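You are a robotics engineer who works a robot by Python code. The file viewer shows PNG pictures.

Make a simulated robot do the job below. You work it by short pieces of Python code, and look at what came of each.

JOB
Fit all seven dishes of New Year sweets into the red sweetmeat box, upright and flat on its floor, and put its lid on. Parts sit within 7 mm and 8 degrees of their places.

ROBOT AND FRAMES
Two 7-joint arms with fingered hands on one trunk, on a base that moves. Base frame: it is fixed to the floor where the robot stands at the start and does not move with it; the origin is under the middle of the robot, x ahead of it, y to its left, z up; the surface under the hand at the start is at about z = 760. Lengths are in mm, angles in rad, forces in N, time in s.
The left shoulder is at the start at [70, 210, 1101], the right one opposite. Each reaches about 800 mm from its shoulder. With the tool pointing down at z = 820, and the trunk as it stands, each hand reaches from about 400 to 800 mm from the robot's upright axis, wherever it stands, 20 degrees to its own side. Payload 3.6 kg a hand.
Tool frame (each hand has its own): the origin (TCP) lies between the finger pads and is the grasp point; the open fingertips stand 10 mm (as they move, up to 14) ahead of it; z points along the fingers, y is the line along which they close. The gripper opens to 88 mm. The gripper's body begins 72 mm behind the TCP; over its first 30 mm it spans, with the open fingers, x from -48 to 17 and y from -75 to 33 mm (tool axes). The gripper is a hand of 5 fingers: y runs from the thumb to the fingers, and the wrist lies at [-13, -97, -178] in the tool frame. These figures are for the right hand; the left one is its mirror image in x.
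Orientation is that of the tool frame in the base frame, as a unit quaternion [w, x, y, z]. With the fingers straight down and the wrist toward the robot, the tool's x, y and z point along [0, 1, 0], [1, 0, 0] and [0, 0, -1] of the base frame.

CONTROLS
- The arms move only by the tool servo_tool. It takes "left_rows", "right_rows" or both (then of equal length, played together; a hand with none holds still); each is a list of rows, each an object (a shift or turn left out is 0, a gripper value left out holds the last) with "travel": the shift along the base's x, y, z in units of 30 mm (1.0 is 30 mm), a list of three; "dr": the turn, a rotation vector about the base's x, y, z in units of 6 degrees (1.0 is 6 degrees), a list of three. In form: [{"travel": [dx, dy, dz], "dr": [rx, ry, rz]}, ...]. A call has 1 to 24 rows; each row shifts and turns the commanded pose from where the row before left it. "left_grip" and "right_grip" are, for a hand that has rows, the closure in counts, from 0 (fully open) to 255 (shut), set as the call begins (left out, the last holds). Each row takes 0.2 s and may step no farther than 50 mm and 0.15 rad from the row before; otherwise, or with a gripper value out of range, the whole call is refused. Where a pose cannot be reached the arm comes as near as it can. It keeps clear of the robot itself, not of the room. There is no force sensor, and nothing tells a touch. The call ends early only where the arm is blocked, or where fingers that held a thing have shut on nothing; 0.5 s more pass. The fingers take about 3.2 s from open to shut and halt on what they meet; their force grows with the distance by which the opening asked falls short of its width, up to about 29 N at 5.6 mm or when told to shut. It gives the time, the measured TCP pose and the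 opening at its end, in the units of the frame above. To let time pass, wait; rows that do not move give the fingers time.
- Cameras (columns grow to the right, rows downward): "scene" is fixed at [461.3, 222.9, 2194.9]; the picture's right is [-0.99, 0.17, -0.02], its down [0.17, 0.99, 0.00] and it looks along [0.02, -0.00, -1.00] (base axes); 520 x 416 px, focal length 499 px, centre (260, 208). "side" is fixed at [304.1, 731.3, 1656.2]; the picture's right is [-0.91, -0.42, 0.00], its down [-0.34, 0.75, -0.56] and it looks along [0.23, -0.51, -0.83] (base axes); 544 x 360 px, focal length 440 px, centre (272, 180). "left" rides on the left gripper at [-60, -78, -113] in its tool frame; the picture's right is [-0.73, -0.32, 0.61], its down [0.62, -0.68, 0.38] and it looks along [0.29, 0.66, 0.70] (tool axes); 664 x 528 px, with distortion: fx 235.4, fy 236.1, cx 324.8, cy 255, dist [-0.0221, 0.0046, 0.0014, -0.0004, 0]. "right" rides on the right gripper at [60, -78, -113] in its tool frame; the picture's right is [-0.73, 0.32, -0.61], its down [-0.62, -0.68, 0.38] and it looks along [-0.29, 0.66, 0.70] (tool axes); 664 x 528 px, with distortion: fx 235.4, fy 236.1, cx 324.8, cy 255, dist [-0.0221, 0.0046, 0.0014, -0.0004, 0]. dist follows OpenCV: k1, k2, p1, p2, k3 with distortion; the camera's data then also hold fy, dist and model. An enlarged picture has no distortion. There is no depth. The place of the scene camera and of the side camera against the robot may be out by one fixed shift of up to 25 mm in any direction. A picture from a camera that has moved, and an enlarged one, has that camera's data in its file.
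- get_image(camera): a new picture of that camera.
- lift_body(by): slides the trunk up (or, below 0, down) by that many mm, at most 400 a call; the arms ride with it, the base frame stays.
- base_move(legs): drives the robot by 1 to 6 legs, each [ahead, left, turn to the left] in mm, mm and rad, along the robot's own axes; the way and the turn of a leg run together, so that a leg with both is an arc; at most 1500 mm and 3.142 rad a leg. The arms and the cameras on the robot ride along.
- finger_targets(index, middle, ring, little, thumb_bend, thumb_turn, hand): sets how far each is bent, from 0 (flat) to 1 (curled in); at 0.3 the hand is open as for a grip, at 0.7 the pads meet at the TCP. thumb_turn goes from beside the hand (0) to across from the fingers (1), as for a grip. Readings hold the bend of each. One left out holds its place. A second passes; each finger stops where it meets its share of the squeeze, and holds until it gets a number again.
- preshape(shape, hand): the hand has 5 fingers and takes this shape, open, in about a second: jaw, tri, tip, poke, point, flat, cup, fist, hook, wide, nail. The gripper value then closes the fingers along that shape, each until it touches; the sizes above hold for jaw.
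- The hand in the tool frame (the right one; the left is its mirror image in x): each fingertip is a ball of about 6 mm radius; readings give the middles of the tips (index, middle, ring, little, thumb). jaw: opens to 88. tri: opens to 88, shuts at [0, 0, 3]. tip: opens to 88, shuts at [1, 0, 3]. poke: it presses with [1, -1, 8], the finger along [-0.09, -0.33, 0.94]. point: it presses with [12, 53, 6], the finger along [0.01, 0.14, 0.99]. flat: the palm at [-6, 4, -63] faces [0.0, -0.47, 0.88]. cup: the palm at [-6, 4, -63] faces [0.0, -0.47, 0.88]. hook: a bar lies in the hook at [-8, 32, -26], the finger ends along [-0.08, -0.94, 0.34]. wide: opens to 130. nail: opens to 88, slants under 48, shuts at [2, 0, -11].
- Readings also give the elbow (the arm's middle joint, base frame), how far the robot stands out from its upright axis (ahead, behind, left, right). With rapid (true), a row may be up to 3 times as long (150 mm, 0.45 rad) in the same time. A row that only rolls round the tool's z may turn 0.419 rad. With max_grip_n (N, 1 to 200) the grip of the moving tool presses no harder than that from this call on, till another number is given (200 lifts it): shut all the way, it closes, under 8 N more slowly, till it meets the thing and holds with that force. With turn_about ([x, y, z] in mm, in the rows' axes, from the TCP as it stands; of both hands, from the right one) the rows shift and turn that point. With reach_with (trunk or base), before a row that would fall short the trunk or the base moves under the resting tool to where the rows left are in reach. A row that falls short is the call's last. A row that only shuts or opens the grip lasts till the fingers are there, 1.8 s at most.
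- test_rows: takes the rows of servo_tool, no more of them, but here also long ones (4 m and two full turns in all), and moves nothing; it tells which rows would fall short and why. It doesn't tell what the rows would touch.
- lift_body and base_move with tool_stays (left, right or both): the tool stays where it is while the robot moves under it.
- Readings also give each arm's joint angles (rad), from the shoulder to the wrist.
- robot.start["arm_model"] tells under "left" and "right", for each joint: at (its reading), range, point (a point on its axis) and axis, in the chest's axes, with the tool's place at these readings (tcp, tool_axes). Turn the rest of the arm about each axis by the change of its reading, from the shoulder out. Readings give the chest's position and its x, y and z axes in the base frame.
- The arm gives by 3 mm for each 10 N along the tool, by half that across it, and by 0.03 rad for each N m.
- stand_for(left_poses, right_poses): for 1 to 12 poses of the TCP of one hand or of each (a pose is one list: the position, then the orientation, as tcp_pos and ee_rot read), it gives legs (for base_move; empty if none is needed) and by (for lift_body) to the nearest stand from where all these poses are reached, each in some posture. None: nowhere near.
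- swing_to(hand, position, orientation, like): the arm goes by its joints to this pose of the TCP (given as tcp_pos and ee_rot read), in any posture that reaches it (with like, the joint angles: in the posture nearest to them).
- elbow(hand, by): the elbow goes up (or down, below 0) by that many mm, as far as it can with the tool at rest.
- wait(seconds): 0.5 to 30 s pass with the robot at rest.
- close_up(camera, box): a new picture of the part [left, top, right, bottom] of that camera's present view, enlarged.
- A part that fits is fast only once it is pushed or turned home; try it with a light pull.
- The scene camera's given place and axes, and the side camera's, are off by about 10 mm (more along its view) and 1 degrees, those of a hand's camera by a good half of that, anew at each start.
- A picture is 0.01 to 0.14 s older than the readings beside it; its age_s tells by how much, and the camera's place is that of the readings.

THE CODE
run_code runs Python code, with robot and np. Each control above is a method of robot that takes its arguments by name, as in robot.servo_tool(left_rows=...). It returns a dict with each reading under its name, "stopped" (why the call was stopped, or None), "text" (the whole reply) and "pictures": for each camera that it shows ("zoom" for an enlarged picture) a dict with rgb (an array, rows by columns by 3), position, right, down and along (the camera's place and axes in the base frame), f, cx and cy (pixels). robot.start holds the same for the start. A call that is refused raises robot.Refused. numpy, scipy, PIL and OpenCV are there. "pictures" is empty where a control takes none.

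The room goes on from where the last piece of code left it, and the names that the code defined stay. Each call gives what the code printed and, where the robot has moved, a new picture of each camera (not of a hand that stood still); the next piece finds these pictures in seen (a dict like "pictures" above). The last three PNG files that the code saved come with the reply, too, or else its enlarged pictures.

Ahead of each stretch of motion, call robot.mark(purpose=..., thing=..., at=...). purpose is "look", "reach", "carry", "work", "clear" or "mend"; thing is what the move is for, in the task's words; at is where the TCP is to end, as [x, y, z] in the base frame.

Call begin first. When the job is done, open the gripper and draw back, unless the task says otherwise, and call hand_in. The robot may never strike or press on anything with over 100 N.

Request:
begin()

```text
The code runs in /workdir/runs/start0.
time: 0.0
left_tcp_pos: [365.4, 432.3, 1046.9]
left_ee_rot: [0.0, 0.707, 0.707, -0.002]
left_finger_gap: 87.7
left_shape: jaw
left_bend: [0.3, 0.3, 0.3, 0.3, 0.3, 0.97]
left_fingertips: [[-5.1, 48.8, 2.5], [9.8, 50.7, 2.8], [22.8, 49.9, -0.2], [36.7, 47.5, -15.7], [0.0, -49.6, 0.6]]
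left_joint angles: [0.702, 2.234, -0.628, 2.176, 1.951, -0.805, 0.211]
left_elbow: [-23.1, 465.0, 1251.2]
right_tcp_pos: [565.2, -11.9, 963.2]
right_ee_rot: [0.0, 0.707, 0.707, 0.0]
right_finger_gap: 87.7
right_shape: jaw
right_bend: [0.3, 0.3, 0.3, 0.3, 0.3, 0.97]
right_fingertips: [[4.4, 49.4, 2.0], [-9.1, 50.1, 3.2], [-23.2, 49.9, 0.0], [-36.0, 47.5, -15.9], [0.3, -50.2, 1.2]]
right_joint angles: [1.707, 0.386, -1.609, 1.696, 1.066, -1.412, 1.361]
right_elbow: [361.7, -299.2, 1137.4]
trunk travel left (down, up): [-636.0, 304.0]
robot x, y, heading: [2.7, 0.7, 0.001]
stands out: [629.0, 267.0, 533.0, 356.0]
chest position: [1.2, 2.6, 1100.6]
chest axes: [[1.0, 0.0, -0.002], [0.0, 1.0, -0.0013], [0.002, 0.0013, 1.0]]
at 0 s; pictures: scene, right, left, side
```

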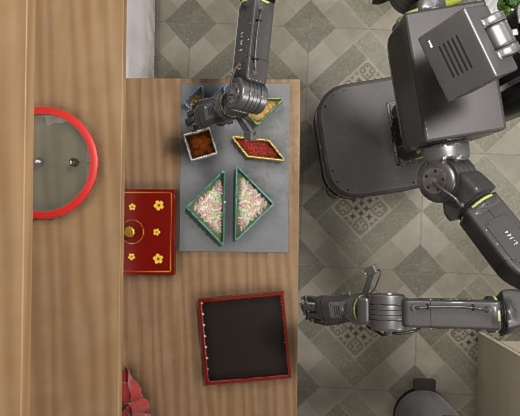

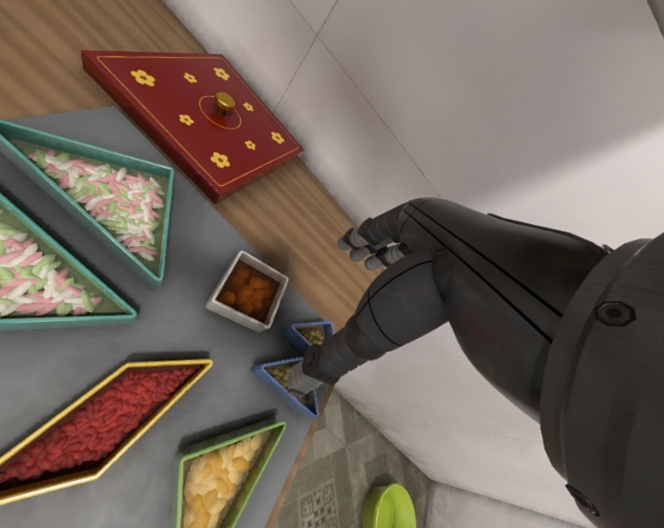

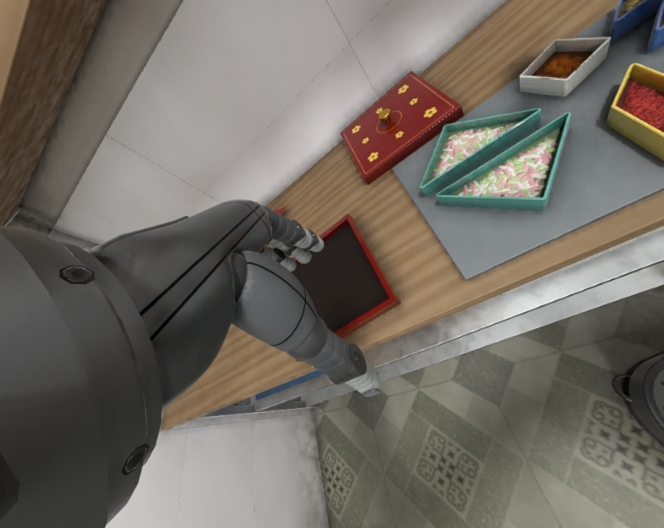

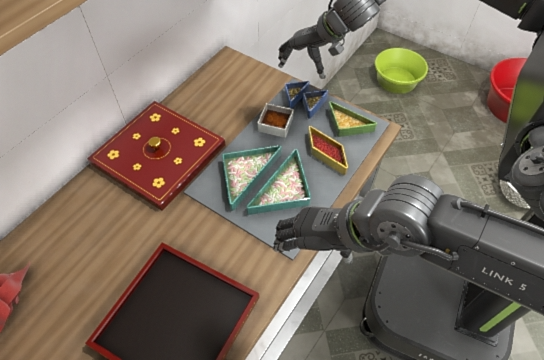

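```python
import json
from PIL import Image
print(robot.start.keys())
for k,v in robot.start['pictures'].items():
    print(k, {a:(b if a!='rgb' else b.shape) for a,b in v.items()})
print(json.dumps(robot.start['arm_model'],default=str))
z1=robot.close_up(camera='scene',box=[170,70,300,174])
z2=robot.close_up(camera='scene',box=[170,155,300,259])
z3=robot.close_up(camera='scene',box=[180,285,310,389])
for z in (z1,z2,z3):
    print({a:(b if a!='rgb' else b.shape) for a,b in z['pictures']['zoom'].items()})
print(z3['text'])
```

```text
dict_keys(['stopped', 'text', 'time', 'left_tcp_pos', 'left_ee_rot', 'left_finger_gap', 'left_shape', 'left_bend', 'left_fingertips', 'left_joint angles', 'left_elbow', 'right_tcp_pos', 'right_ee_rot', 'right_finger_gap', 'right_shape', 'right_bend', 'right_fingertips', 'right_joint angles', 'right_elbow', 'trunk travel left (down, up)', 'robot x, y, heading', 'stands out', 'chest position', 'chest axes', 'pictures', 'arm_model'])
scene {'position': array([ 461.3,  222.9, 2194.9]), 'right': array([-0.9855,  0.1684, -0.0219]), 'down': array([1.684e-01, 9.857e-01, 6.000e-04]), 'along': array([ 0.0217, -0.0031, -0.9998]), 'f': 499.2, 'cx': 260.0, 'cy': 208.0, 'age_s': 0.117, 'rgb': (416, 520, 3)}
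right {'position': array([ 488. ,   48.8, 1077.4]), 'right': array([ 0.3233, -0.7245,  0.6086]), 'down': array([-0.6814, -0.6247, -0.3816]), 'along': array([ 0.6566, -0.2913, -0.6957]), 'f': 235.4, 'cx': 324.8, 'cy': 255.0, 'fy': 236.1, 'dist': array([-0.0221,  0.0046,  0.0014, -0.0004,  0.    ]), 'model': 'radial', 'age_s': 0.093, 'rgb': (528, 664, 3)}
left {'position': array([ 286.3,  370.1, 1161.8]), 'right': array([-0.3222, -0.7261, -0.6074]), 'down': array([-0.6811,  0.6235, -0.384 ]), 'along': array([ 0.6575,  0.2899, -0.6955]), 'f': 235.4, 'cx': 324.8, 'cy': 255.0, 'fy': 236.1, 'dist': array([-0.0221,  0.0046,  0.0014, -0.0004,  0.    ]), 'model': 'radial', 'age_s': 0.117, 'rgb': (528, 664, 3)}
side {'position': array([ 304.1,  731.3, 1656.2]), 'right': array([-0.9091, -0.4165,  0.    ]), 'down': array([-0.3444,  0.7516, -0.5625]), 'along': array([ 0.2343, -0.5114, -0.8268]), 'f': 440.3, 'cx': 272.0, 'cy': 180.0, 'age_s': 0.125, 'rgb': (360, 544, 3)}
{"left": {"at": [0.70232, 2.2342, -0.62814, 2.17695, 1.9511, -0.8046, 0.21118], "range": [[-1.15192, 2.96706], [-0.40143, 2.56563], [-2.56563, 2.56563], [0.03491, 2.51327], [-2.86234, 2.86234], [-1.41372, 1.41372], [-3.00197, 3.00197]], "point": [[67.8, 141.0, 0.5], [67.7, 208.9, 0.5], [31.1, 281.4, 43.8], [-27.9, 461.0, 149.8], [69.1, 471.7, 152.1], [263.2, 441.7, 126.9], [296.5, 441.8, 83.1]], "axis": [[0.0, -1.0, -0.0013], [0.762, -0.0008, 0.6475], [0.3987, -0.7873, -0.4703], [-0.0351, 0.4993, -0.8657], [-0.9803, 0.1513, 0.127], [-0.1675, -0.9775, -0.1282], [-0.6042, -0.001, 0.7968]], "slides": [false, false, false, false, false, false, false], "tcp": [360.7, 429.4, -50.6], "tool_axes": [[0.0005, 1.0, 0.0015], [1.0, -0.0005, 0.003], [0.003, 0.0015, -1.0]]}, "right": {"at": [1.70623, 0.38659, -1.60867, 1.69698, 1.06692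, -1.4118, 1.36101], "range": [[-1.15192, 2.96706], [-0.40143, 2.56563], [-2.56563, 2.56563], [0.03491, 2.51327], [-2.86234, 2.86234], [-1.41372, 1.41372], [-3.00197, 3.00197]], "point": [[67.8, -143.8, 0.1], [67.8, -211.7, 0.0], [152.2, -246.4, 11.7], [360.2, -300.4, 39.3], [412.3, -217.9, 42.9], [463.8, -26.7, 42.8], [497.0, -26.7, -1.1]], "axis": [[0.0, -1.0, -0.0013], [0.1371, 0.0013, -0.9906], [0.9175, -0.3771, 0.1265], [-0.1229, 0.0338, 0.9918], [0.2599, 0.9656, -0.0007], [0.7794, -0.2094, 0.5905], [0.604, 0.0008, -0.797]], "slides": [false, false, false, false, false, false, false], "tcp": [561.2, -13.9, -134.8], "tool_axes": [[0.0005, 1.0, 0.0013], [1.0, -0.0005, 0.0028], [0.0028, 0.0013, -1.0]]}}
{'position': array([ 461.3,  222.9, 2194.9]), 'right': array([-0.9855,  0.1684, -0.0219]), 'down': array([1.684e-01, 9.857e-01, 6.000e-04]), 'along': array([ 0.0217, -0.0031, -0.9998]), 'f': 1996.8, 'cx': 360.0, 'cy': 552.0, 'age_s': 0.117, 'rgb': (416, 520, 3)}
{'position': array([ 461.3,  222.9, 2194.9]), 'right': array([-0.9855,  0.1684, -0.0219]), 'down': array([1.684e-01, 9.857e-01, 6.000e-04]), 'along': array([ 0.0217, -0.0031, -0.9998]), 'f': 1996.8, 'cx': 360.0, 'cy': 212.0, 'age_s': 0.117, 'rgb': (416, 520, 3)}
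{'position': array([ 461.3,  222.9, 2194.9]), 'right': array([-0.9855,  0.1684, -0.0219]), 'down': array([1.684e-01, 9.857e-01, 6.000e-04]), 'along': array([ 0.0217, -0.0031, -0.9998]), 'f': 1996.8, 'cx': 320.0, 'cy': -308.0, 'age_s': 0.117, 'rgb': (416, 520, 3)}
4.00 times; it has an f, cx and cy of its own
at 0 s; pictures: 002_zoom.png, 003_zoom.png, 004_zoom.png
```

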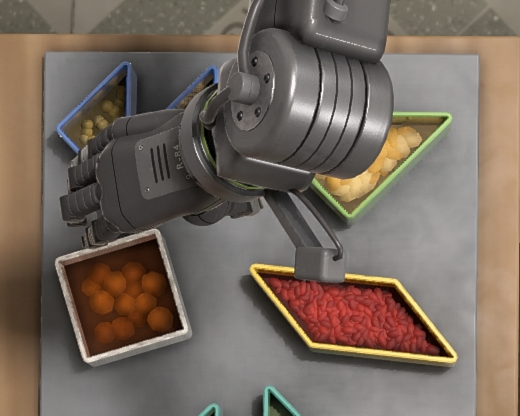

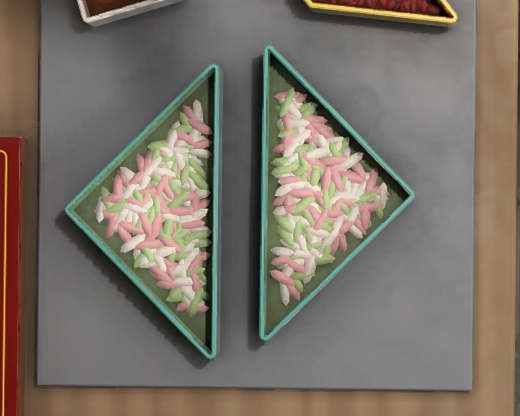

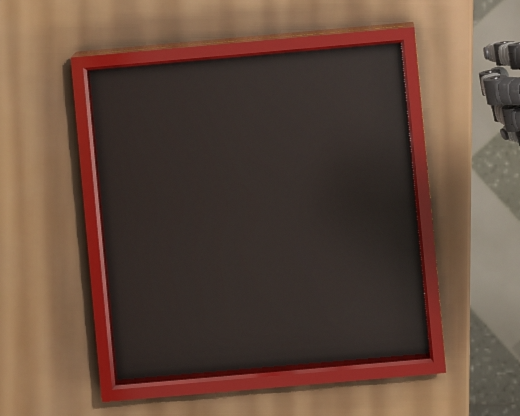

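```python
s1=robot.close_up(camera='side',box=[250,65,386,155])
s2=robot.close_up(camera='side',box=[210,125,356,222])
s3=robot.close_up(camera='side',box=[75,230,271,360])
```

```text
at 0 s; pictures: 005_zoom.png, 006_zoom.png, 007_zoom.png
```

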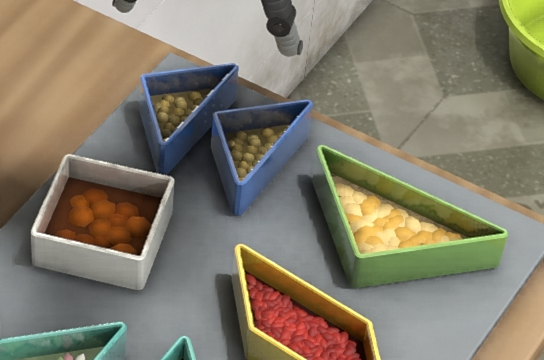

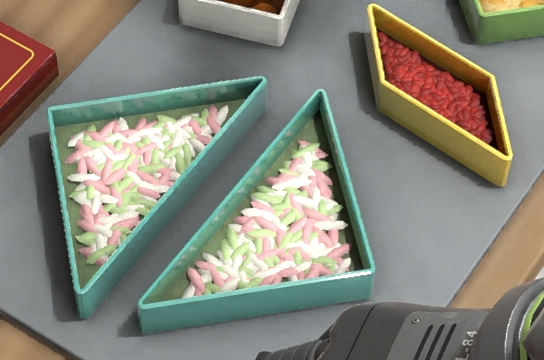

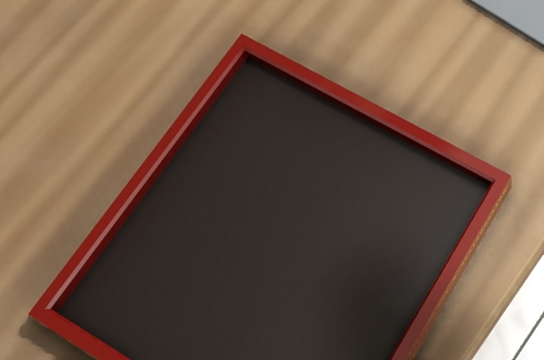

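```python
s4=robot.close_up(camera='side',box=[75,95,250,211])
z4=robot.close_up(camera='scene',box=[85,180,215,284])
r1=robot.close_up(camera='right',box=[70,20,320,219])
```

```text
at 0 s; pictures: 008_zoom.png, 009_zoom.png, 010_zoom.png
```

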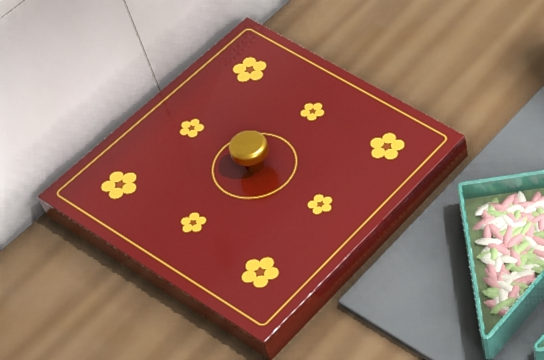

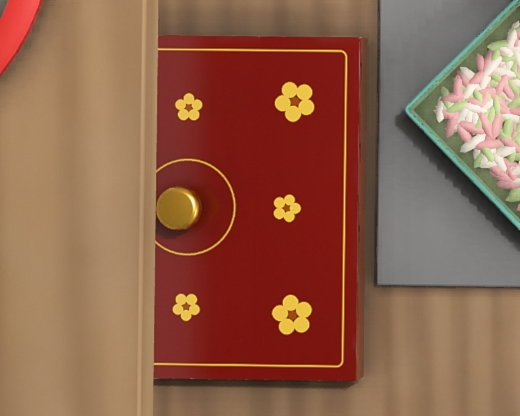

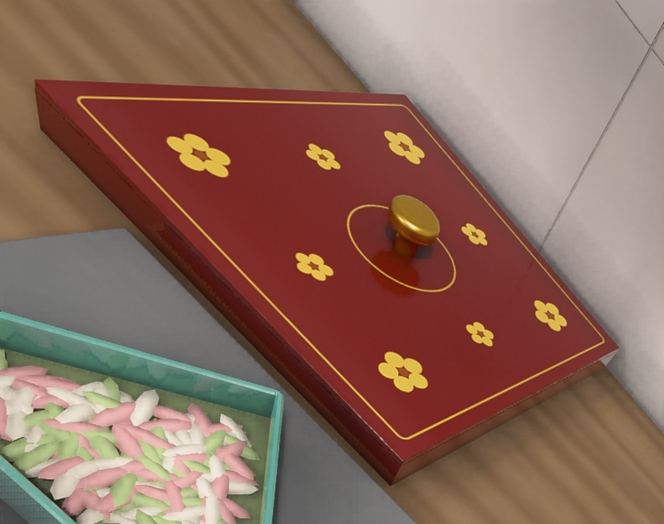

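```python
r2=robot.close_up(camera='right',box=[170,235,400,418])
r3=robot.close_up(camera='right',box=[0,300,287,528])
r4=robot.close_up(camera='right',box=[0,110,287,338])
for z in (r1,r2,r3,r4):
    print({a:(b if a!='rgb' else b.shape) for a,b in z['pictures']['zoom'].items()})
```

```text
{'position': array([ 488. ,   48.8, 1077.4]), 'right': array([ 0.3233, -0.7245,  0.6086]), 'down': array([-0.6814, -0.6247, -0.3816]), 'along': array([ 0.6566, -0.2913, -0.6957]), 'f': 598.2, 'cx': 671.0, 'cy': 614.7, 'age_s': 0.093, 'rgb': (524, 664, 3)}
{'position': array([ 488. ,   48.8, 1077.4]), 'right': array([ 0.3233, -0.7245,  0.6086]), 'down': array([-0.6814, -0.6247, -0.3816]), 'along': array([ 0.6566, -0.2913, -0.6957]), 'f': 667.0, 'cx': 446.5, 'cy': 57.2, 'age_s': 0.093, 'rgb': (524, 664, 3)}
{'position': array([ 488. ,   48.8, 1077.4]), 'right': array([ 0.3233, -0.7245,  0.6086]), 'down': array([-0.6814, -0.6247, -0.3816]), 'along': array([ 0.6566, -0.2913, -0.6957]), 'f': 529.5, 'cx': 748.6, 'cy': -101.1, 'age_s': 0.093, 'rgb': (524, 664, 3)}
{'position': array([ 488. ,   48.8, 1077.4]), 'right': array([ 0.3233, -0.7245,  0.6086]), 'down': array([-0.6814, -0.6247, -0.3816]), 'along': array([ 0.6566, -0.2913, -0.6957]), 'f': 527.8, 'cx': 748.3, 'cy': 334.9, 'age_s': 0.093, 'rgb': (524, 664, 3)}
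at 0 s; pictures: 011_zoom.png, 012_zoom.png, 013_zoom.png
```

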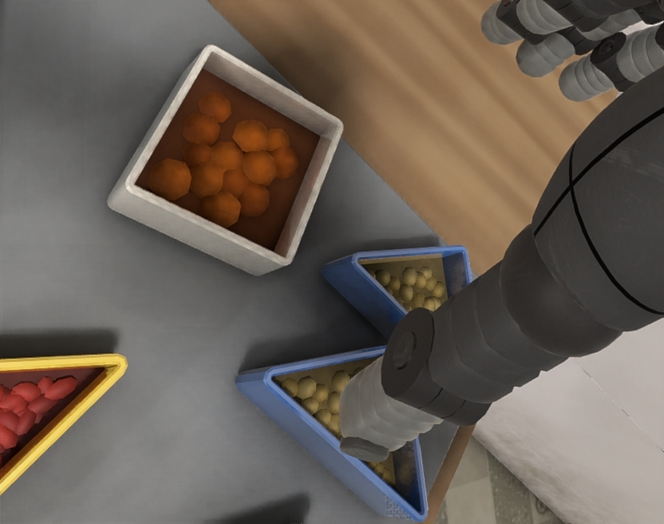

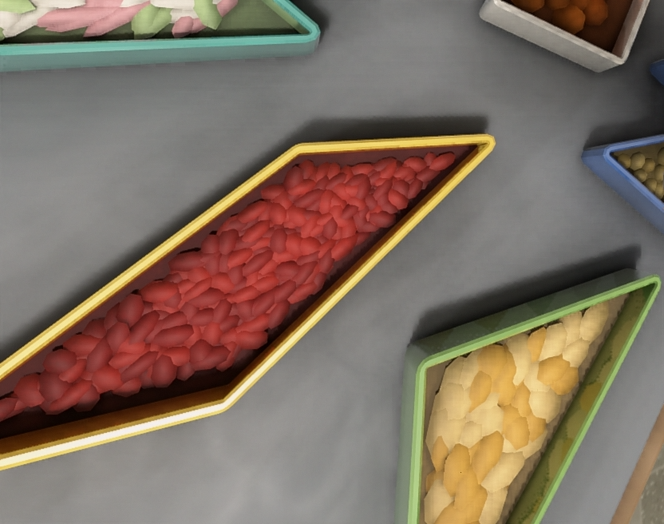

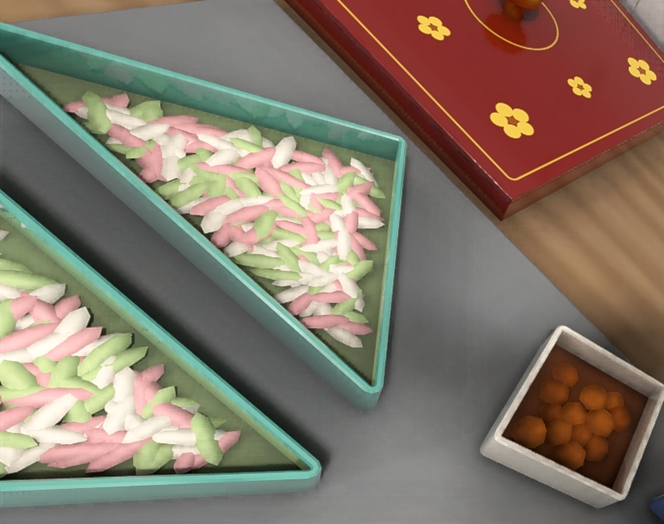

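```python
l1=robot.close_up(camera='left',box=[260,200,440,343])
l2=robot.close_up(camera='left',box=[400,80,590,231])
l3=robot.close_up(camera='left',box=[490,0,664,138])
for z in (l1,l2,l3):
    print({a:(b if a!='rgb' else b.shape) for a,b in z['pictures']['zoom'].items()})
import os; print(os.listdir('.'))
```

```text
{'position': array([ 286.3,  370.1, 1161.8]), 'right': array([-0.3222, -0.7261, -0.6074]), 'down': array([-0.6811,  0.6235, -0.384 ]), 'along': array([ 0.6575,  0.2899, -0.6955]), 'f': 858.1, 'cx': 239.0, 'cy': 201.7, 'age_s': 0.117, 'rgb': (524, 664, 3)}
{'position': array([ 286.3,  370.1, 1161.8]), 'right': array([-0.3222, -0.7261, -0.6074]), 'down': array([-0.6811,  0.6235, -0.384 ]), 'along': array([ 0.6575,  0.2899, -0.6955]), 'f': 788.9, 'cx': -252.2, 'cy': 604.1, 'age_s': 0.117, 'rgb': (524, 664, 3)}
{'position': array([ 286.3,  370.1, 1161.8]), 'right': array([-0.3222, -0.7261, -0.6074]), 'down': array([-0.6811,  0.6235, -0.384 ]), 'along': array([ 0.6575,  0.2899, -0.6955]), 'f': 854.5, 'cx': -607.5, 'cy': 954.9, 'age_s': 0.117, 'rgb': (524, 664, 3)}
['now.json', '.link', '.new', '.mark', '.shown', 'printed.txt', 'pics']
at 0 s; pictures: 014_zoom.png, 015_zoom.png, 016_zoom.png
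```

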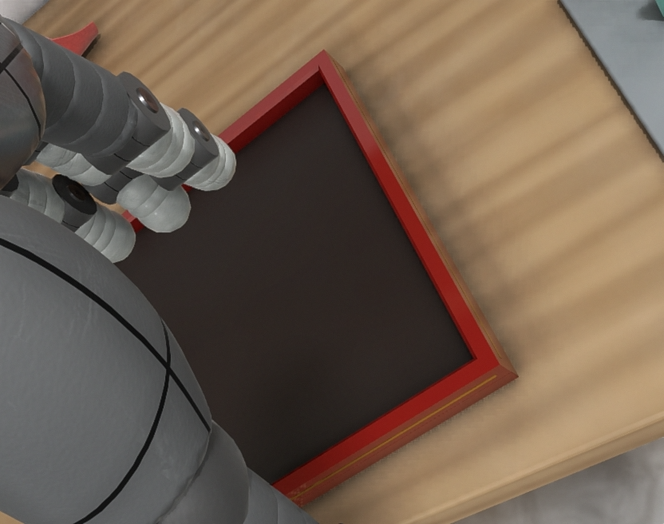

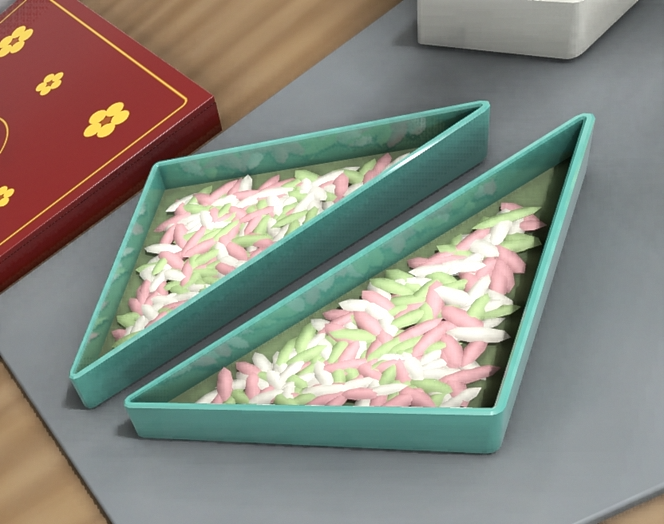

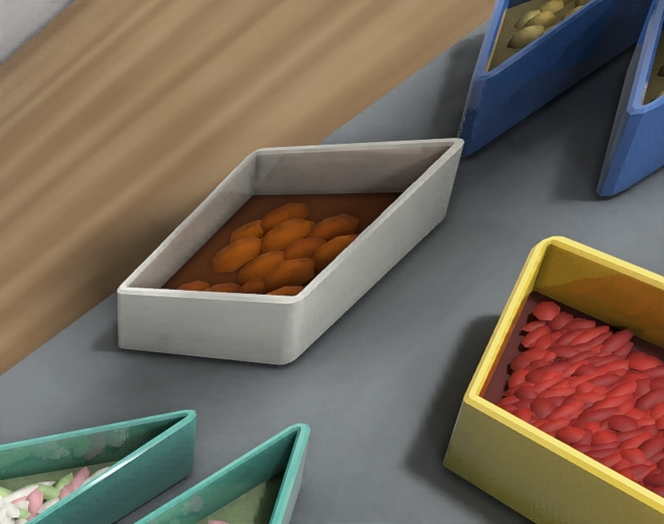

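```python
import cv2
from scipy.spatial.transform import Rotation as Rot
from scipy.optimize import least_squares
np.set_printoptions(precision=2,suppress=True,linewidth=160)
def Z(r): return r['pictures']['zoom']
def q2R(q): return Rot.from_quat([q[1],q[2],q[3],q[0]]).as_matrix()
def R2q(R):
    q=Rot.from_matrix(R).as_quat(); return [q[3],q[0],q[1],q[2]]
def camR(p):
    M=np.array([p['right'],p['down'],p['along']]).T
    u,s,vt=np.linalg.svd(M); return u@vt
COR={k:np.zeros(6) for k in ('scene','side','left','right')}  # shift (cam axes, mm), rot (cam axes, deg)
def pose(p,c):
    R=camR(p); return np.array(p['position'])+R@c[:3], R@Rot.from_rotvec(np.radians(c[3:])).as_matrix()
def proj(p,c,X):
    t,R=pose(p,c); Y=(np.atleast_2d(X)-t)@R
    x=Y[:,0]/Y[:,2]; y=Y[:,1]/Y[:,2]
    if 'dist' in p and p['dist'] is not None:
        k1,k2,p1,p2,k3=p['dist']; r2=x*x+y*y; g=1+k1*r2+k2*r2*r2+k3*r2**3
        x,y=x*g+2*p1*x*y+p2*(r2+2*x*x), y*g+p1*(r2+2*y*y)+2*p2*x*y
    return np.c_[p['f']*x+p['cx'], p.get('fy',p['f'])*y+p['cy']]
def ray(p,c,uv):
    t,R=pose(p,c); uv=np.atleast_2d(np.array(uv,float))
    if 'dist' in p and p['dist'] is not None:
        K=np.array([[p['f'],0,p['cx']],[0,p['fy'],p['cy']],[0,0,1]])
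        n=cv2.undistortPoints(uv[:,None,:],K,np.array(p['dist']))[:,0]
    else: n=(uv-[p['cx'],p['cy']])/p['f']
    return t,np.c_[n,np.ones(len(n))]@R.T
def onz(p,c,uv,z):
    t,d=ray(p,c,uv); return t+d*((z-t[2])/d[:,2])[:,None]
V=dict(z1=('scene',Z(z1)),z2=('scene',Z(z2)),z3=('scene',Z(z3)),z4=('scene',Z(z4)),s1=('side',Z(s1)),s2=('side',Z(s2)),s3=('side',Z(s3)),s4=('side',Z(s4)),
 r1=('right',Z(r1)),r2=('right',Z(r2)),r3=('right',Z(r3)),r4=('right',Z(r4)),l1=('left',Z(l1)),l2=('left',Z(l2)),l3=('left',Z(l3)))
OBS={
'LA1':dict(z2=(216,68),s2=(263,79),l2=(485,104),r4=(375,390)),
'LA2':dict(z2=(212,355),s2=(82,291),l2=(74,376)),
'LA3':dict(z2=(68,210),s2=(50,108),l2=(157,164),r4=(402,141),r1=(280,394)),
'LB1':dict(z2=(269,49),s2=(321,92),l2=(588,117),r4=(316,471)),
'LB2':dict(z2=(264,337),s2=(141,304),l2=(129,404)),
'LB3':dict(z2=(412,195),s2=(372,271),l2=(498,412)),
'SQ1':dict(z1=(58,261),s1=(67,156),r2=(339,126),l3=(257,151)),
'SQ2':dict(z1=(157,232),s1=(172,179),r2=(286,260),l3=(459,142)),
'SQ3':dict(z1=(188,332),s1=(141,258),r2=(127,186),l3=(294,300)),
'SQ4':dict(z1=(86,361),s1=(33,233),r2=(211,49),l3=(122,290)),
'P1':dict(z1=(253,268),s2=(371,7),r3=(489,141),l3=(550,241)),
'P2':dict(z1=(396,280),s2=(492,76),r3=(225,404)),
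'P3':dict(z1=(454,360),s2=(509,157)),
'P4':dict(z1=(311,346),s2=(383,84),r3=(298,149),l3=(470,398)),
'M1':dict(z1=(449,117),s1=(505,234)),
'M2':dict(s1=(321,148),r3=(656,281)),
'M3':dict(z1=(348,217),s1=(356,256),r3=(421,363)),
'SA1':dict(z1=(128,64),s1=(235,66)),
'SA3':dict(z1=(59,129),s1=(142,76),r2=(464,249)),
'SB1':dict(z1=(215,69),s1=(311,101),r2=(422,516)),
'LidA':dict(z4=(361,37),s4=(466,136),r1=(402,460),l2=(214,97)),
'LidB':dict(z4=(356,380),s4=(265,342),r1=(35,80)),
'LidC':dict(s4=(247,18),r1=(617,347)),
'LidD':dict(s4=(38,197),r1=(406,95)),
'F1':dict(z4=(294.5,101.5),s4=(387,146),r1=(403,371),l2=(106,120)),
'F2':dict(z4=(292,314.5),s4=(260,272),r1=(198,155)),
'F3':dict(z4=(287,208),s4=(320,204),r1=(314,266)),
'F4':dict(z4=(188.5,107.5),s4=(312.5,111),r1=(480,334),l2=(50,83)),
'F5':dict(z4=(186,306.5),s4=(193,222),r1=(323,156)),
'F6':dict(s4=(250,69),r1=(550,315),l2=(14,41)),
'F7':dict(s4=(119,184),r1=(404,147)),
'B1':dict(z3=(71,57),s3=(242,34),l1=(324,50)),
'B2':dict(z3=(414,26),s3=(511,177),l1=(499,364)),
'B4':dict(z3=(103,402),s3=(29,314)),
'Mat1':dict(z2=(37,384),s4=(339,302),r1=(126,229)),
}
def tri(obs,C=None):
    C=C or COR; A=np.zeros((3,3));b=np.zeros(3)
    for v,uv in obs.items():
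        t,d=ray(V[v][1],C[V[v][0]],uv); d=d[0]/np.linalg.norm(d[0]); M=np.eye(3)-np.outer(d,d); A+=M;b+=M@t
    return np.linalg.solve(A,b)
names=list(OBS); cams=list(COR)
def run_ba(fixed={}):
    names=list(OBS)
    x0=np.r_[np.concatenate([COR[k] for k in cams]),np.concatenate([tri(OBS[n]) for n in names])]
    sig={'scene':[15,15,22,1,1,1],'side':[15,15,22,1,1,1],'left':[4,4,5,.5,.5,.5],'right':[4,4,5,.5,.5,.5]}
    def f(x):
        C={k:x[6*i:6*i+6] for i,k in enumerate(cams)}; P=x[24:].reshape(-1,3); r=[]
        for n,X in zip(names,P):
            for v,uv in OBS[n].items(): r+=list((proj(V[v][1],C[V[v][0]],X)[0]-uv)/1.2)
            if n in fixed: r+=list((X-fixed[n])/1.5)
        for k in cams: r+=list(C[k]/sig[k])
        return np.array(r)
    s=least_squares(f,x0,loss='soft_l1')
    return {k:s.x[6*i:6*i+6] for i,k in enumerate(cams)},dict(zip(names,s.x[24:].reshape(-1,3))),s
C,P,s=run_ba()
print(C, np.sqrt(np.mean(s.fun**2)))
for n in names: print(n,P[n],{v:(proj(V[v][1],C[V[v][0]],P[n])[0]-uv).round(1).tolist() for v,uv in OBS[n].items()})
h1=robot.close_up(camera='side',box=[262,25,352,85])
h2=robot.close_up(camera='side',box=[262,205,352,265])
h3=robot.close_up(camera='scene',box=[290,270,376,339])
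```

```text
{'scene': array([-4.94, -4.63,  4.72,  0.46,  0.22, -0.79]), 'side': array([ 1.32,  4.16,  8.98,  0.75,  0.05, -0.09]), 'left': array([-1.84, -0.15, -1.28,  0.24, -0.09, -0.18]), 'right': array([-0.35,  0.99,  1.19, -0.08, -0.16,  0.23])} 0.47408059370351413
LA1 [573.13  86.63 796.97] {'z2': [-1.0, -1.8], 's2': [0.7, 0.1], 'l2': [0.0, 0.2], 'r4': [-0.4, -0.6]}
LA2 [606.19 285.9  796.96] {'z2': [0.2, 0.2], 's2': [-0.3, 0.2], 'l2': [0.3, -0.3]}
LA3 [690.66 169.25 798.07] {'z2': [-0.8, -1.0], 's2': [0.2, 0.4], 'l2': [-0.1, -0.1], 'r4': [0.4, -0.5], 'r1': [-1.0, 0.3]}
LB1 [534.2   79.64 795.89] {'z2': [-0.5, -1.2], 's2': [0.2, -0.3], 'l2': [-0.7, -0.0], 'r4': [-0.4, 0.6]}
LB2 [568.86 278.87 794.96] {'z2': [-0.4, -0.1], 's2': [0.6, 1.8], 'l2': [-0.2, -0.9]}
LB3 [450.67 196.5  794.24] {'z2': [0.4, -0.7], 's2': [0.1, 0.3], 'l2': [-0.3, -0.2]}
SQ1 [666.14 -30.98 797.4 ] {'z1': [0.0, 0.1], 's1': [0.5, -0.0], 'r2': [0.5, -0.8], 'l3': [0.4, 0.4]}
SQ2 [594.74 -40.25 797.23] {'z1': [-0.5, 0.0], 's1': [-0.9, 0.5], 'r2': [-0.4, 1.1], 'l3': [-0.2, -0.5]}
SQ3 [584.91  32.23 797.15] {'z1': [-1.7, 0.0], 's1': [-0.2, 1.2], 'r2': [-0.3, -0.8], 'l3': [1.4, -0.1]}
SQ4 [657.5   40.3  796.11] {'z1': [0.1, -1.2], 's1': [0.0, 0.5], 'r2': [-0.2, -0.1], 'l3': [-0.3, -0.2]}
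P1 [531.75  -4.24 796.77] {'z1': [0.3, 0.7], 's2': [0.5, -0.6], 'r3': [0.6, 0.9], 'l3': [-0.5, 0.1]}
P2 [434.94  20.6  797.56] {'z1': [-0.4, 1.8], 's2': [-0.1, 0.1], 'r3': [0.3, 0.5]}
P3 [402.65  80.93 798.59] {'z1': [0.8, -0.3], 's2': [-0.8, -0.1]}
P4 [499.77  55.5  796.19] {'z1': [0.7, -0.1], 's2': [-0.4, -1.3], 'r3': [-0.0, -0.9], 'l3': [0.5, 0.6]}
M1 [379.95 -87.85 795.39] {'z1': [0.3, -0.1], 's1': [-0.3, -0.0]}
M2 [ 515.19 -110.46  795.85] {'s1': [-0.2, -0.0], 'r3': [0.0, 0.1]}
M3 [459.72 -28.03 797.68] {'z1': [1.8, 1.7], 's1': [1.7, -0.1], 'r3': [0.7, -0.5]}
SA1 [ 596.84 -159.98  796.4 ] {'z1': [-0.6, 0.3], 's1': [0.6, 0.1]}
SA3 [ 651.42 -122.48  798.12] {'z1': [-0.5, -0.2], 's1': [0.6, -0.7], 'r2': [-0.9, -0.2]}
SB1 [ 536.45 -146.13  799.47] {'z1': [0.1, -0.1], 's1': [-0.7, -0.1], 'r2': [-0.1, 0.3]}
LidA [717.4  114.02 783.97] {'z4': [0.2, 0.8], 's4': [-0.8, -0.1], 'r1': [-0.2, 1.2], 'l2': [-0.1, -0.7]}
LidB [757.99 352.03 783.78] {'z4': [0.3, -0.3], 's4': [-0.4, 0.1], 'r1': [0.0, -0.1]}
LidC [955.71  74.95 784.26] {'s4': [0.0, 0.1], 'r1': [0.1, -0.0]}
LidD [997.23 311.94 783.74] {'s4': [-0.3, -0.7], 'r1': [-0.7, 0.3]}
F1 [770.17 151.27 785.23] {'z4': [0.9, -0.1], 's4': [-0.5, -0.1], 'r1': [0.4, 0.2], 'l2': [-0.3, 0.0]}
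F2 [795.18 300.39 784.14] {'z4': [1.1, 1.0], 's4': [0.4, 0.4], 'r1': [1.8, -0.3]}
F3 [788.12 224.73 784.45] {'z4': [-0.5, 0.1], 's4': [0.4, -0.0], 'r1': [-0.2, 0.0]}
F4 [845.7  143.69 784.71] {'z4': [0.3, -0.1], 's4': [-0.0, -0.2], 'r1': [0.5, -0.1], 'l2': [-0.1, 0.4]}
F5 [869.03 282.41 785.32] {'z4': [-0.0, -0.0], 's4': [0.0, 0.0], 'r1': [0.0, -0.0]}
F6 [919.   126.07 785.43] {'s4': [-0.3, -0.1], 'r1': [-0.1, -0.2], 'l2': [0.5, 0.0]}
F7 [945.02 275.32 784.17] {'s4': [0.3, 0.7], 'r1': [0.6, -0.3]}
B1 [702.33 430.11 783.62] {'z3': [0.0, 0.1], 's3': [-0.1, -0.3], 'l1': [0.1, 0.2]}
B2 [460.54 445.61 782.66] {'z3': [-0.7, 0.5], 's3': [0.1, -1.2], 'l1': [0.1, 0.8]}
B4 [716.92 672.33 786.07] {'z3': [-0.0, 0.0], 's3': [0.0, 0.0]}
Mat1 [736.83 288.45 764.39] {'z2': [-0.0, -0.1], 's4': [-0.7, -0.6], 'r1': [-0.5, 0.4]}
at 0 s; pictures: 017_zoom.png, 018_zoom.png, 019_zoom.png
```

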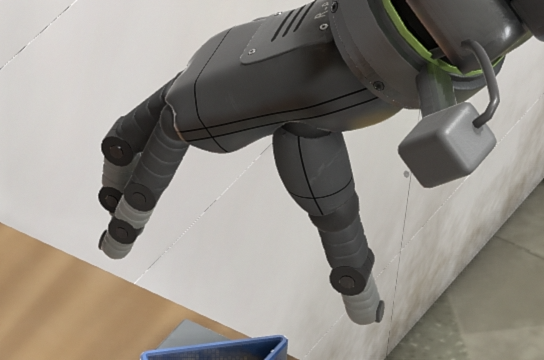

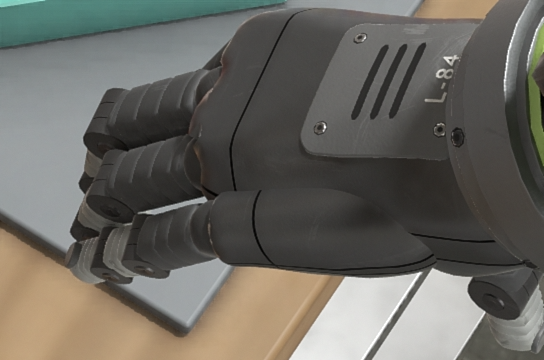

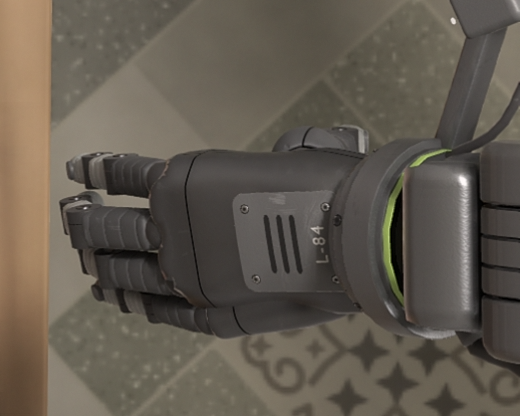

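```python
COR.update(C)
V.update(h1=('side',Z(h1)),h2=('side',Z(h2)),h3=('scene',Z(h3)))
def tips(st,h):
    return np.array(st[h+'_tcp_pos'])+np.array(st[h+'_fingertips'])@q2R(st[h+'_ee_rot']).T
def show(p,c,fn,pts=[],polys=[],balls=[],scale=2,crop=None):
    im=cv2.resize(np.ascontiguousarray(p['rgb']),None,fx=scale,fy=scale,interpolation=cv2.INTER_CUBIC)
    S=16
    def px(X): return ((proj(p,c,np.array(X,float))*scale-0.5)*S).round().astype(np.int32)
    for X in pts:
        u=px(X)[0]; cv2.circle(im,tuple(map(int,u)),2*S,(255,0,255),-1,cv2.LINE_AA,4)
    for X in balls:
        t,R=pose(p,c); d=np.array(X)-t; d/=np.linalg.norm(d); a=np.cross(d,[0.3,0.5,0.8]);a/=np.linalg.norm(a);b=np.cross(d,a)
        ring=[X+6*(np.cos(k)*a+np.sin(k)*b) for k in np.linspace(0,2*np.pi,24)]
        cv2.polylines(im,[px(ring)],True,(255,0,255),1,cv2.LINE_AA,4)
    cols=[(255,0,255),(0,255,255),(255,255,0),(0,255,0)]
    for i,pl in enumerate(polys):
        pl=np.array(pl,float)
        if 'dist' in p:
            pl=np.concatenate([np.linspace(pl[k],pl[(k+1)%len(pl)],8) for k in range(len(pl))])
        cv2.polylines(im,[px(pl)],True,cols[i%4],1,cv2.LINE_AA,4)
    if crop: im=im[crop[1]*scale:crop[3]*scale,crop[0]*scale:crop[2]*scale]
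    if fn: Image.fromarray(im).save(fn)
    return im
st=robot.start
show(Z(h1),COR['side'],'a.png',balls=tips(st,'right'))
rf=robot.close_up(camera='right',box=[230,215,460,398])
lf=robot.close_up(camera='left',box=[215,220,445,403])
show(Z(rf),COR['right'],'b.png',balls=tips(st,'right'))
show(Z(lf),COR['left'],'c.png',balls=tips(st,'left'))
```

```text
at 0 s; pictures: a.png, b.png, c.png
```

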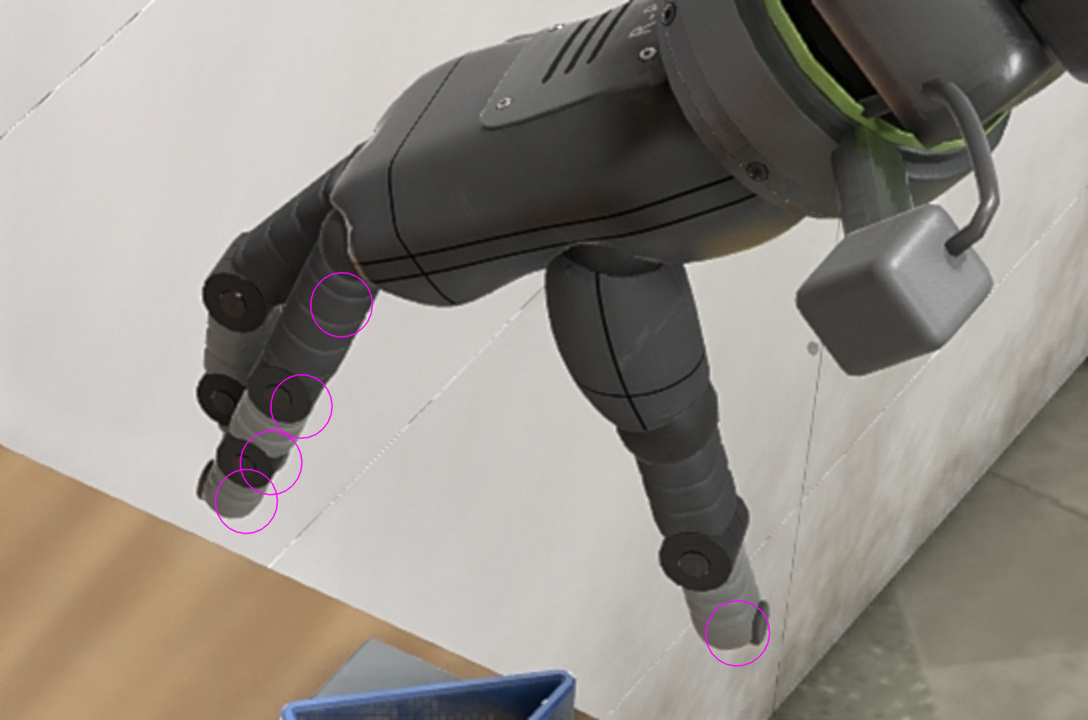

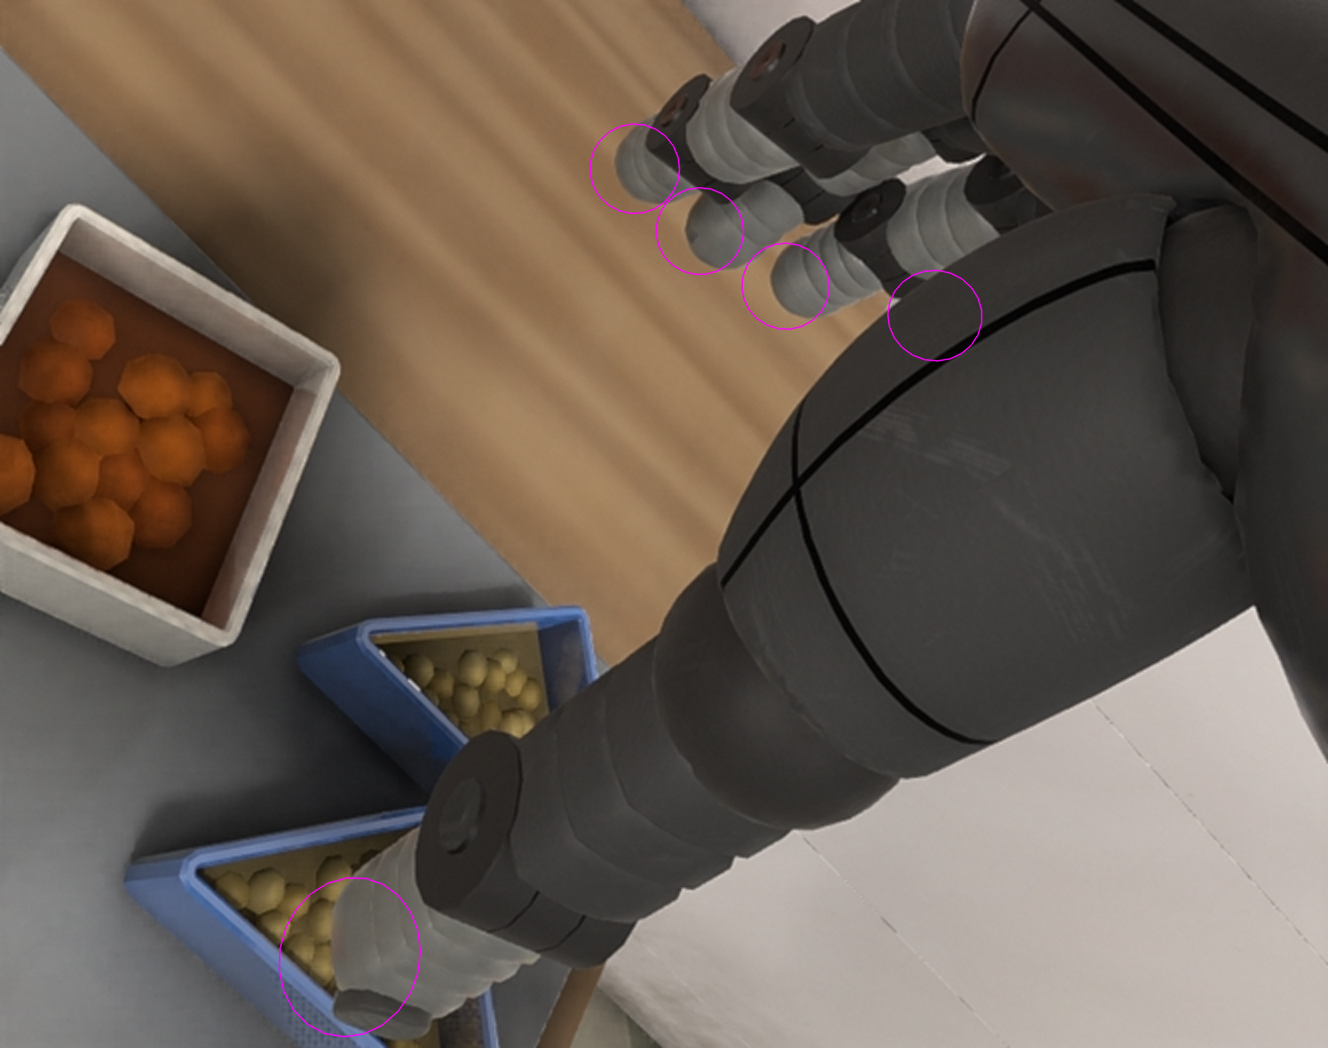

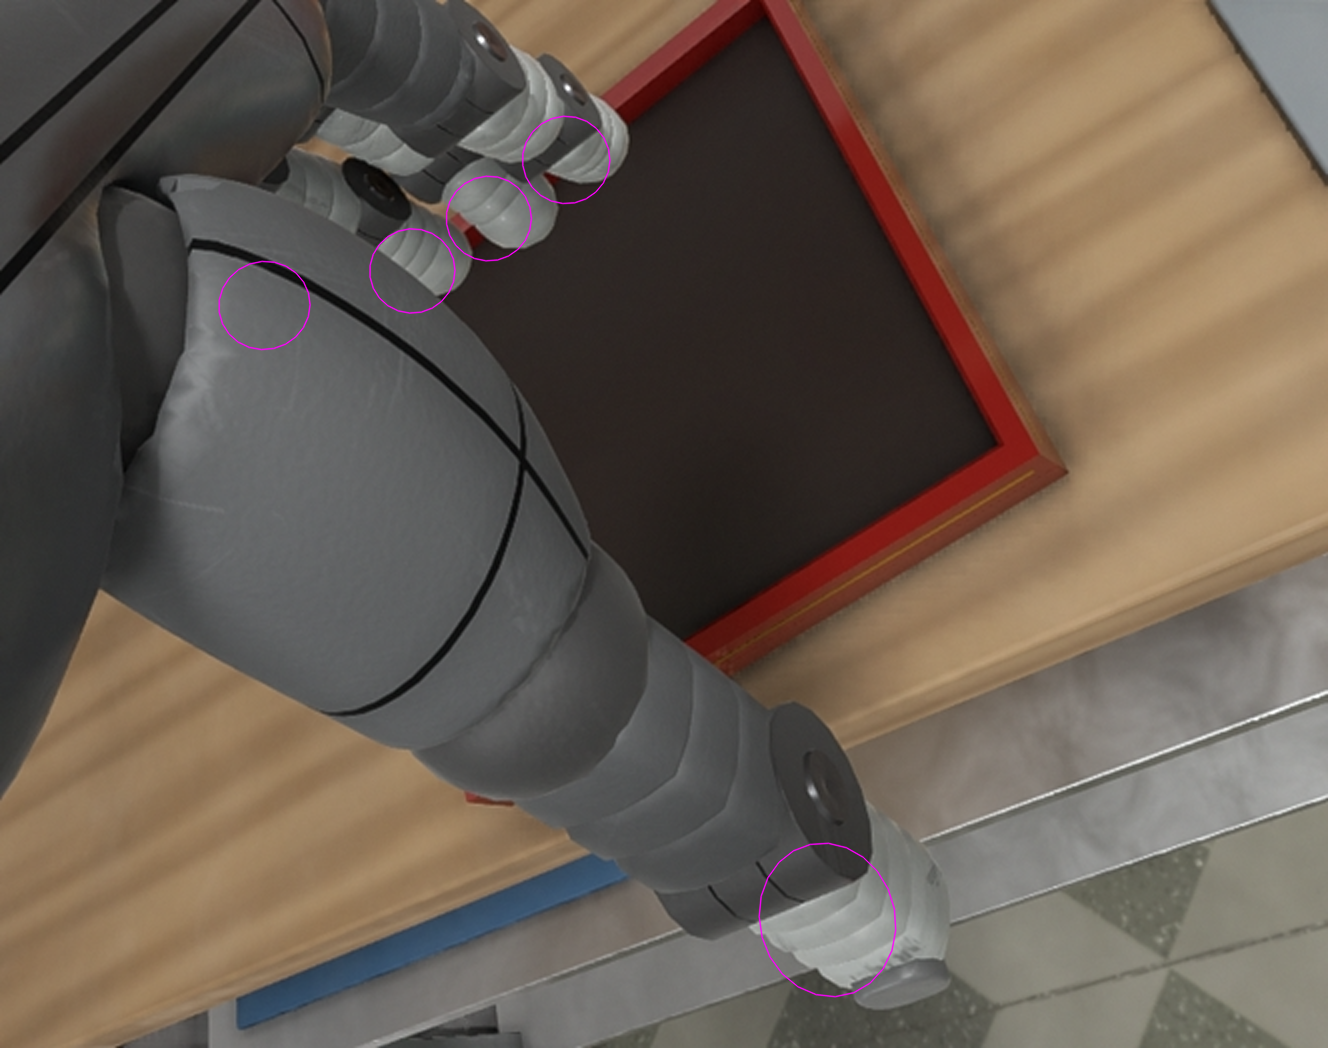

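```python
V.update(rf=('right',Z(rf)),lf=('left',Z(lf)))
# tool-frame features (right-hand frame; mirrored for the left): view -> (hand, uv)
TF={
'thIP':(None,dict(rf=('right',(231,408)),lf=('left',(413,393)),h1=('right',(346,281.5)))),
'iPIP':(None,dict(rf=('right',(383,29.5)),lf=('left',(245,21)),h1=('right',(140.5,198.5)))),
'iDIP':(None,dict(rf=('right',(336.5,57.5)),lf=('left',(286.5,44.5)),h1=('right',(120.5,232)))),
'thNail':(None,dict(rf=('right',(191,506.5)),lf=('left',(451.5,492)),h1=('right',(380.5,311)))),
'iTip':([4.8,49.2,1.0],dict(rf=('right',(326,84)),lf=('left',(296,73.5)),h1=('right',(117.5,245)))),
'mTip':([-9.3,50.2,2.0],dict(rf=('right',(361,115)),lf=('left',(260,105)))),
'rTip':([-23,50,-1.0],dict(rf=('right',(404,140)),lf=('left',(217.5,130)))),
'tTip':([0,-50,0],dict(rf=('right',(196,472.5)),lf=('left',(442.5,459)),h1=('right',(366,310)))),
}
def toolpt(st,h,X):
    X=np.array(X,float)*([-1,1,1] if h=='left' else 1)
    return np.array(st[h+'_tcp_pos'])+q2R(st[h+'_ee_rot'])@X
SIG={'scene':[15,15,22,1,1,1],'side':[15,15,22,1,1,1],'left':[4,4,5,.5,.5,.5],'right':[4,4,5,.5,.5,.5]}
rim=[n for n in OBS if n[:2] in('LA','LB','SQ','SA','SB') or (n[0] in 'PM' and n!='Mat1')]
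lidp=[n for n in OBS if n[0]=='F' or n[:3]=='Lid']; boxp=['B1','B2','B4']
def run_ba2():
    names=list(OBS); tn=list(TF)
    x0=np.r_[np.concatenate([COR[k] for k in cams]),np.concatenate([tri(OBS[n]) for n in names]),
       np.concatenate([TF[n][0] if TF[n][0] else ([5,-45,-10] if n[0]=='t' else [10,45,-10]) for n in tn])]
    def f(x):
        C={k:x[6*i:6*i+6] for i,k in enumerate(cams)}; PP=x[24:].reshape(-1,3); r=[]; P=dict(zip(names+tn,PP))
        for n in names:
            for v,uv in OBS[n].items(): r+=list((proj(V[v][1],C[V[v][0]],P[n])[0]-uv)/1.0)
        for n in tn:
            for v,(h,uv) in TF[n][1].items(): r+=list((proj(V[v][1],C[V[v][0]],toolpt(st,h,P[n]))[0]-uv)/2.0)
            if TF[n][0]: r+=list((P[n]-TF[n][0])/[0.8,1.0,1.5])
        for g,sg in ((rim,0.5),(lidp,0.3),(boxp,0.3)):
            zz=np.array([P[n][2] for n in g]); r+=list((zz-zz.mean())/sg)
        for k in cams: r+=list(C[k]/SIG[k])
        return np.array(r)
    s=least_squares(f,x0,loss='soft_l1')
    return {k:s.x[6*i:6*i+6] for i,k in enumerate(cams)},dict(zip(names+tn,s.x[24:].reshape(-1,3))),s
C,P,s=run_ba2(); COR.update(C)
print(C, np.sqrt(np.mean(s.fun**2)))
for n in P: print(n,P[n])
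d1=robot.close_up(camera='right',box=[195,245,305,333])
d2=robot.close_up(camera='left',box=[335,260,445,348])
d3=robot.close_up(camera='side',box=[125,235,215,295])
```

```text
{'scene': array([-5.12,  1.85,  6.3 ,  0.58,  0.35, -0.52]), 'side': array([-0.76,  4.4 ,  7.9 ,  0.65,  0.22,  0.08]), 'left': array([-6.89,  0.61, -1.67,  0.22,  0.14,  0.13]), 'right': array([-2.8 , -0.11, -2.62, -0.26, -0.23,  0.46])} 0.5668853359186612
LA1 [570.02  90.4  799.5 ]
LA2 [603.87 288.91 799.55]
LA3 [687.69 172.28 799.97]
LB1 [531.04  83.8  799.11]
LB2 [566.16 282.26 799.32]
LB3 [447.93 201.3  799.23]
SQ1 [662.17 -27.26 799.5 ]
SQ2 [590.92 -36.17 799.56]
SQ3 [581.45  36.09 799.56]
SQ4 [653.56  44.14 799.04]
P1 [528.3    0.09 799.51]
P2 [431.84  25.08 799.56]
P3 [400.05  84.77 799.6 ]
P4 [496.76  59.81 799.32]
M1 [376.59 -82.04 799.32]
M2 [ 511.19 -104.86  799.42]
M3 [456.38 -23.64 799.54]
SA1 [ 592.36 -155.15  799.36]
SA3 [ 647.3  -118.69  799.51]
SB1 [ 532.68 -142.64  799.64]
LidA [713.65 117.19 786.71]
LidB [755.19 354.06 786.72]
LidC [950.6   77.31 786.72]
LidD [993.1  312.92 786.69]
F1 [766.93 153.93 786.85]
F2 [792.08 302.51 786.75]
F3 [784.8  227.17 786.77]
F4 [841.8  146.13 786.75]
F5 [865.96 284.4  786.88]
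F6 [915.17 128.13 786.8 ]
F7 [941.11 276.83 786.73]
B1 [699.93 432.16 786.88]
B2 [459.24 448.71 786.91]
B4 [716.33 673.61 786.94]
Mat1 [733.85 290.9  767.15]
thIP [  8.32 -44.44 -17.4 ]
iPIP [ 14.43  36.87 -32.95]
iDIP [ 11.77  45.64 -11.58]
thNail [ -0.68 -55.91  -0.41]
iTip [ 5.12 49.41  1.26]
mTip [-9.16 50.3   2.04]
rTip [-22.91  50.32  -1.63]
tTip [ -0.   -50.63   0.56]
at 0 s; pictures: 022_zoom.png, 023_zoom.png, 024_zoom.png
```

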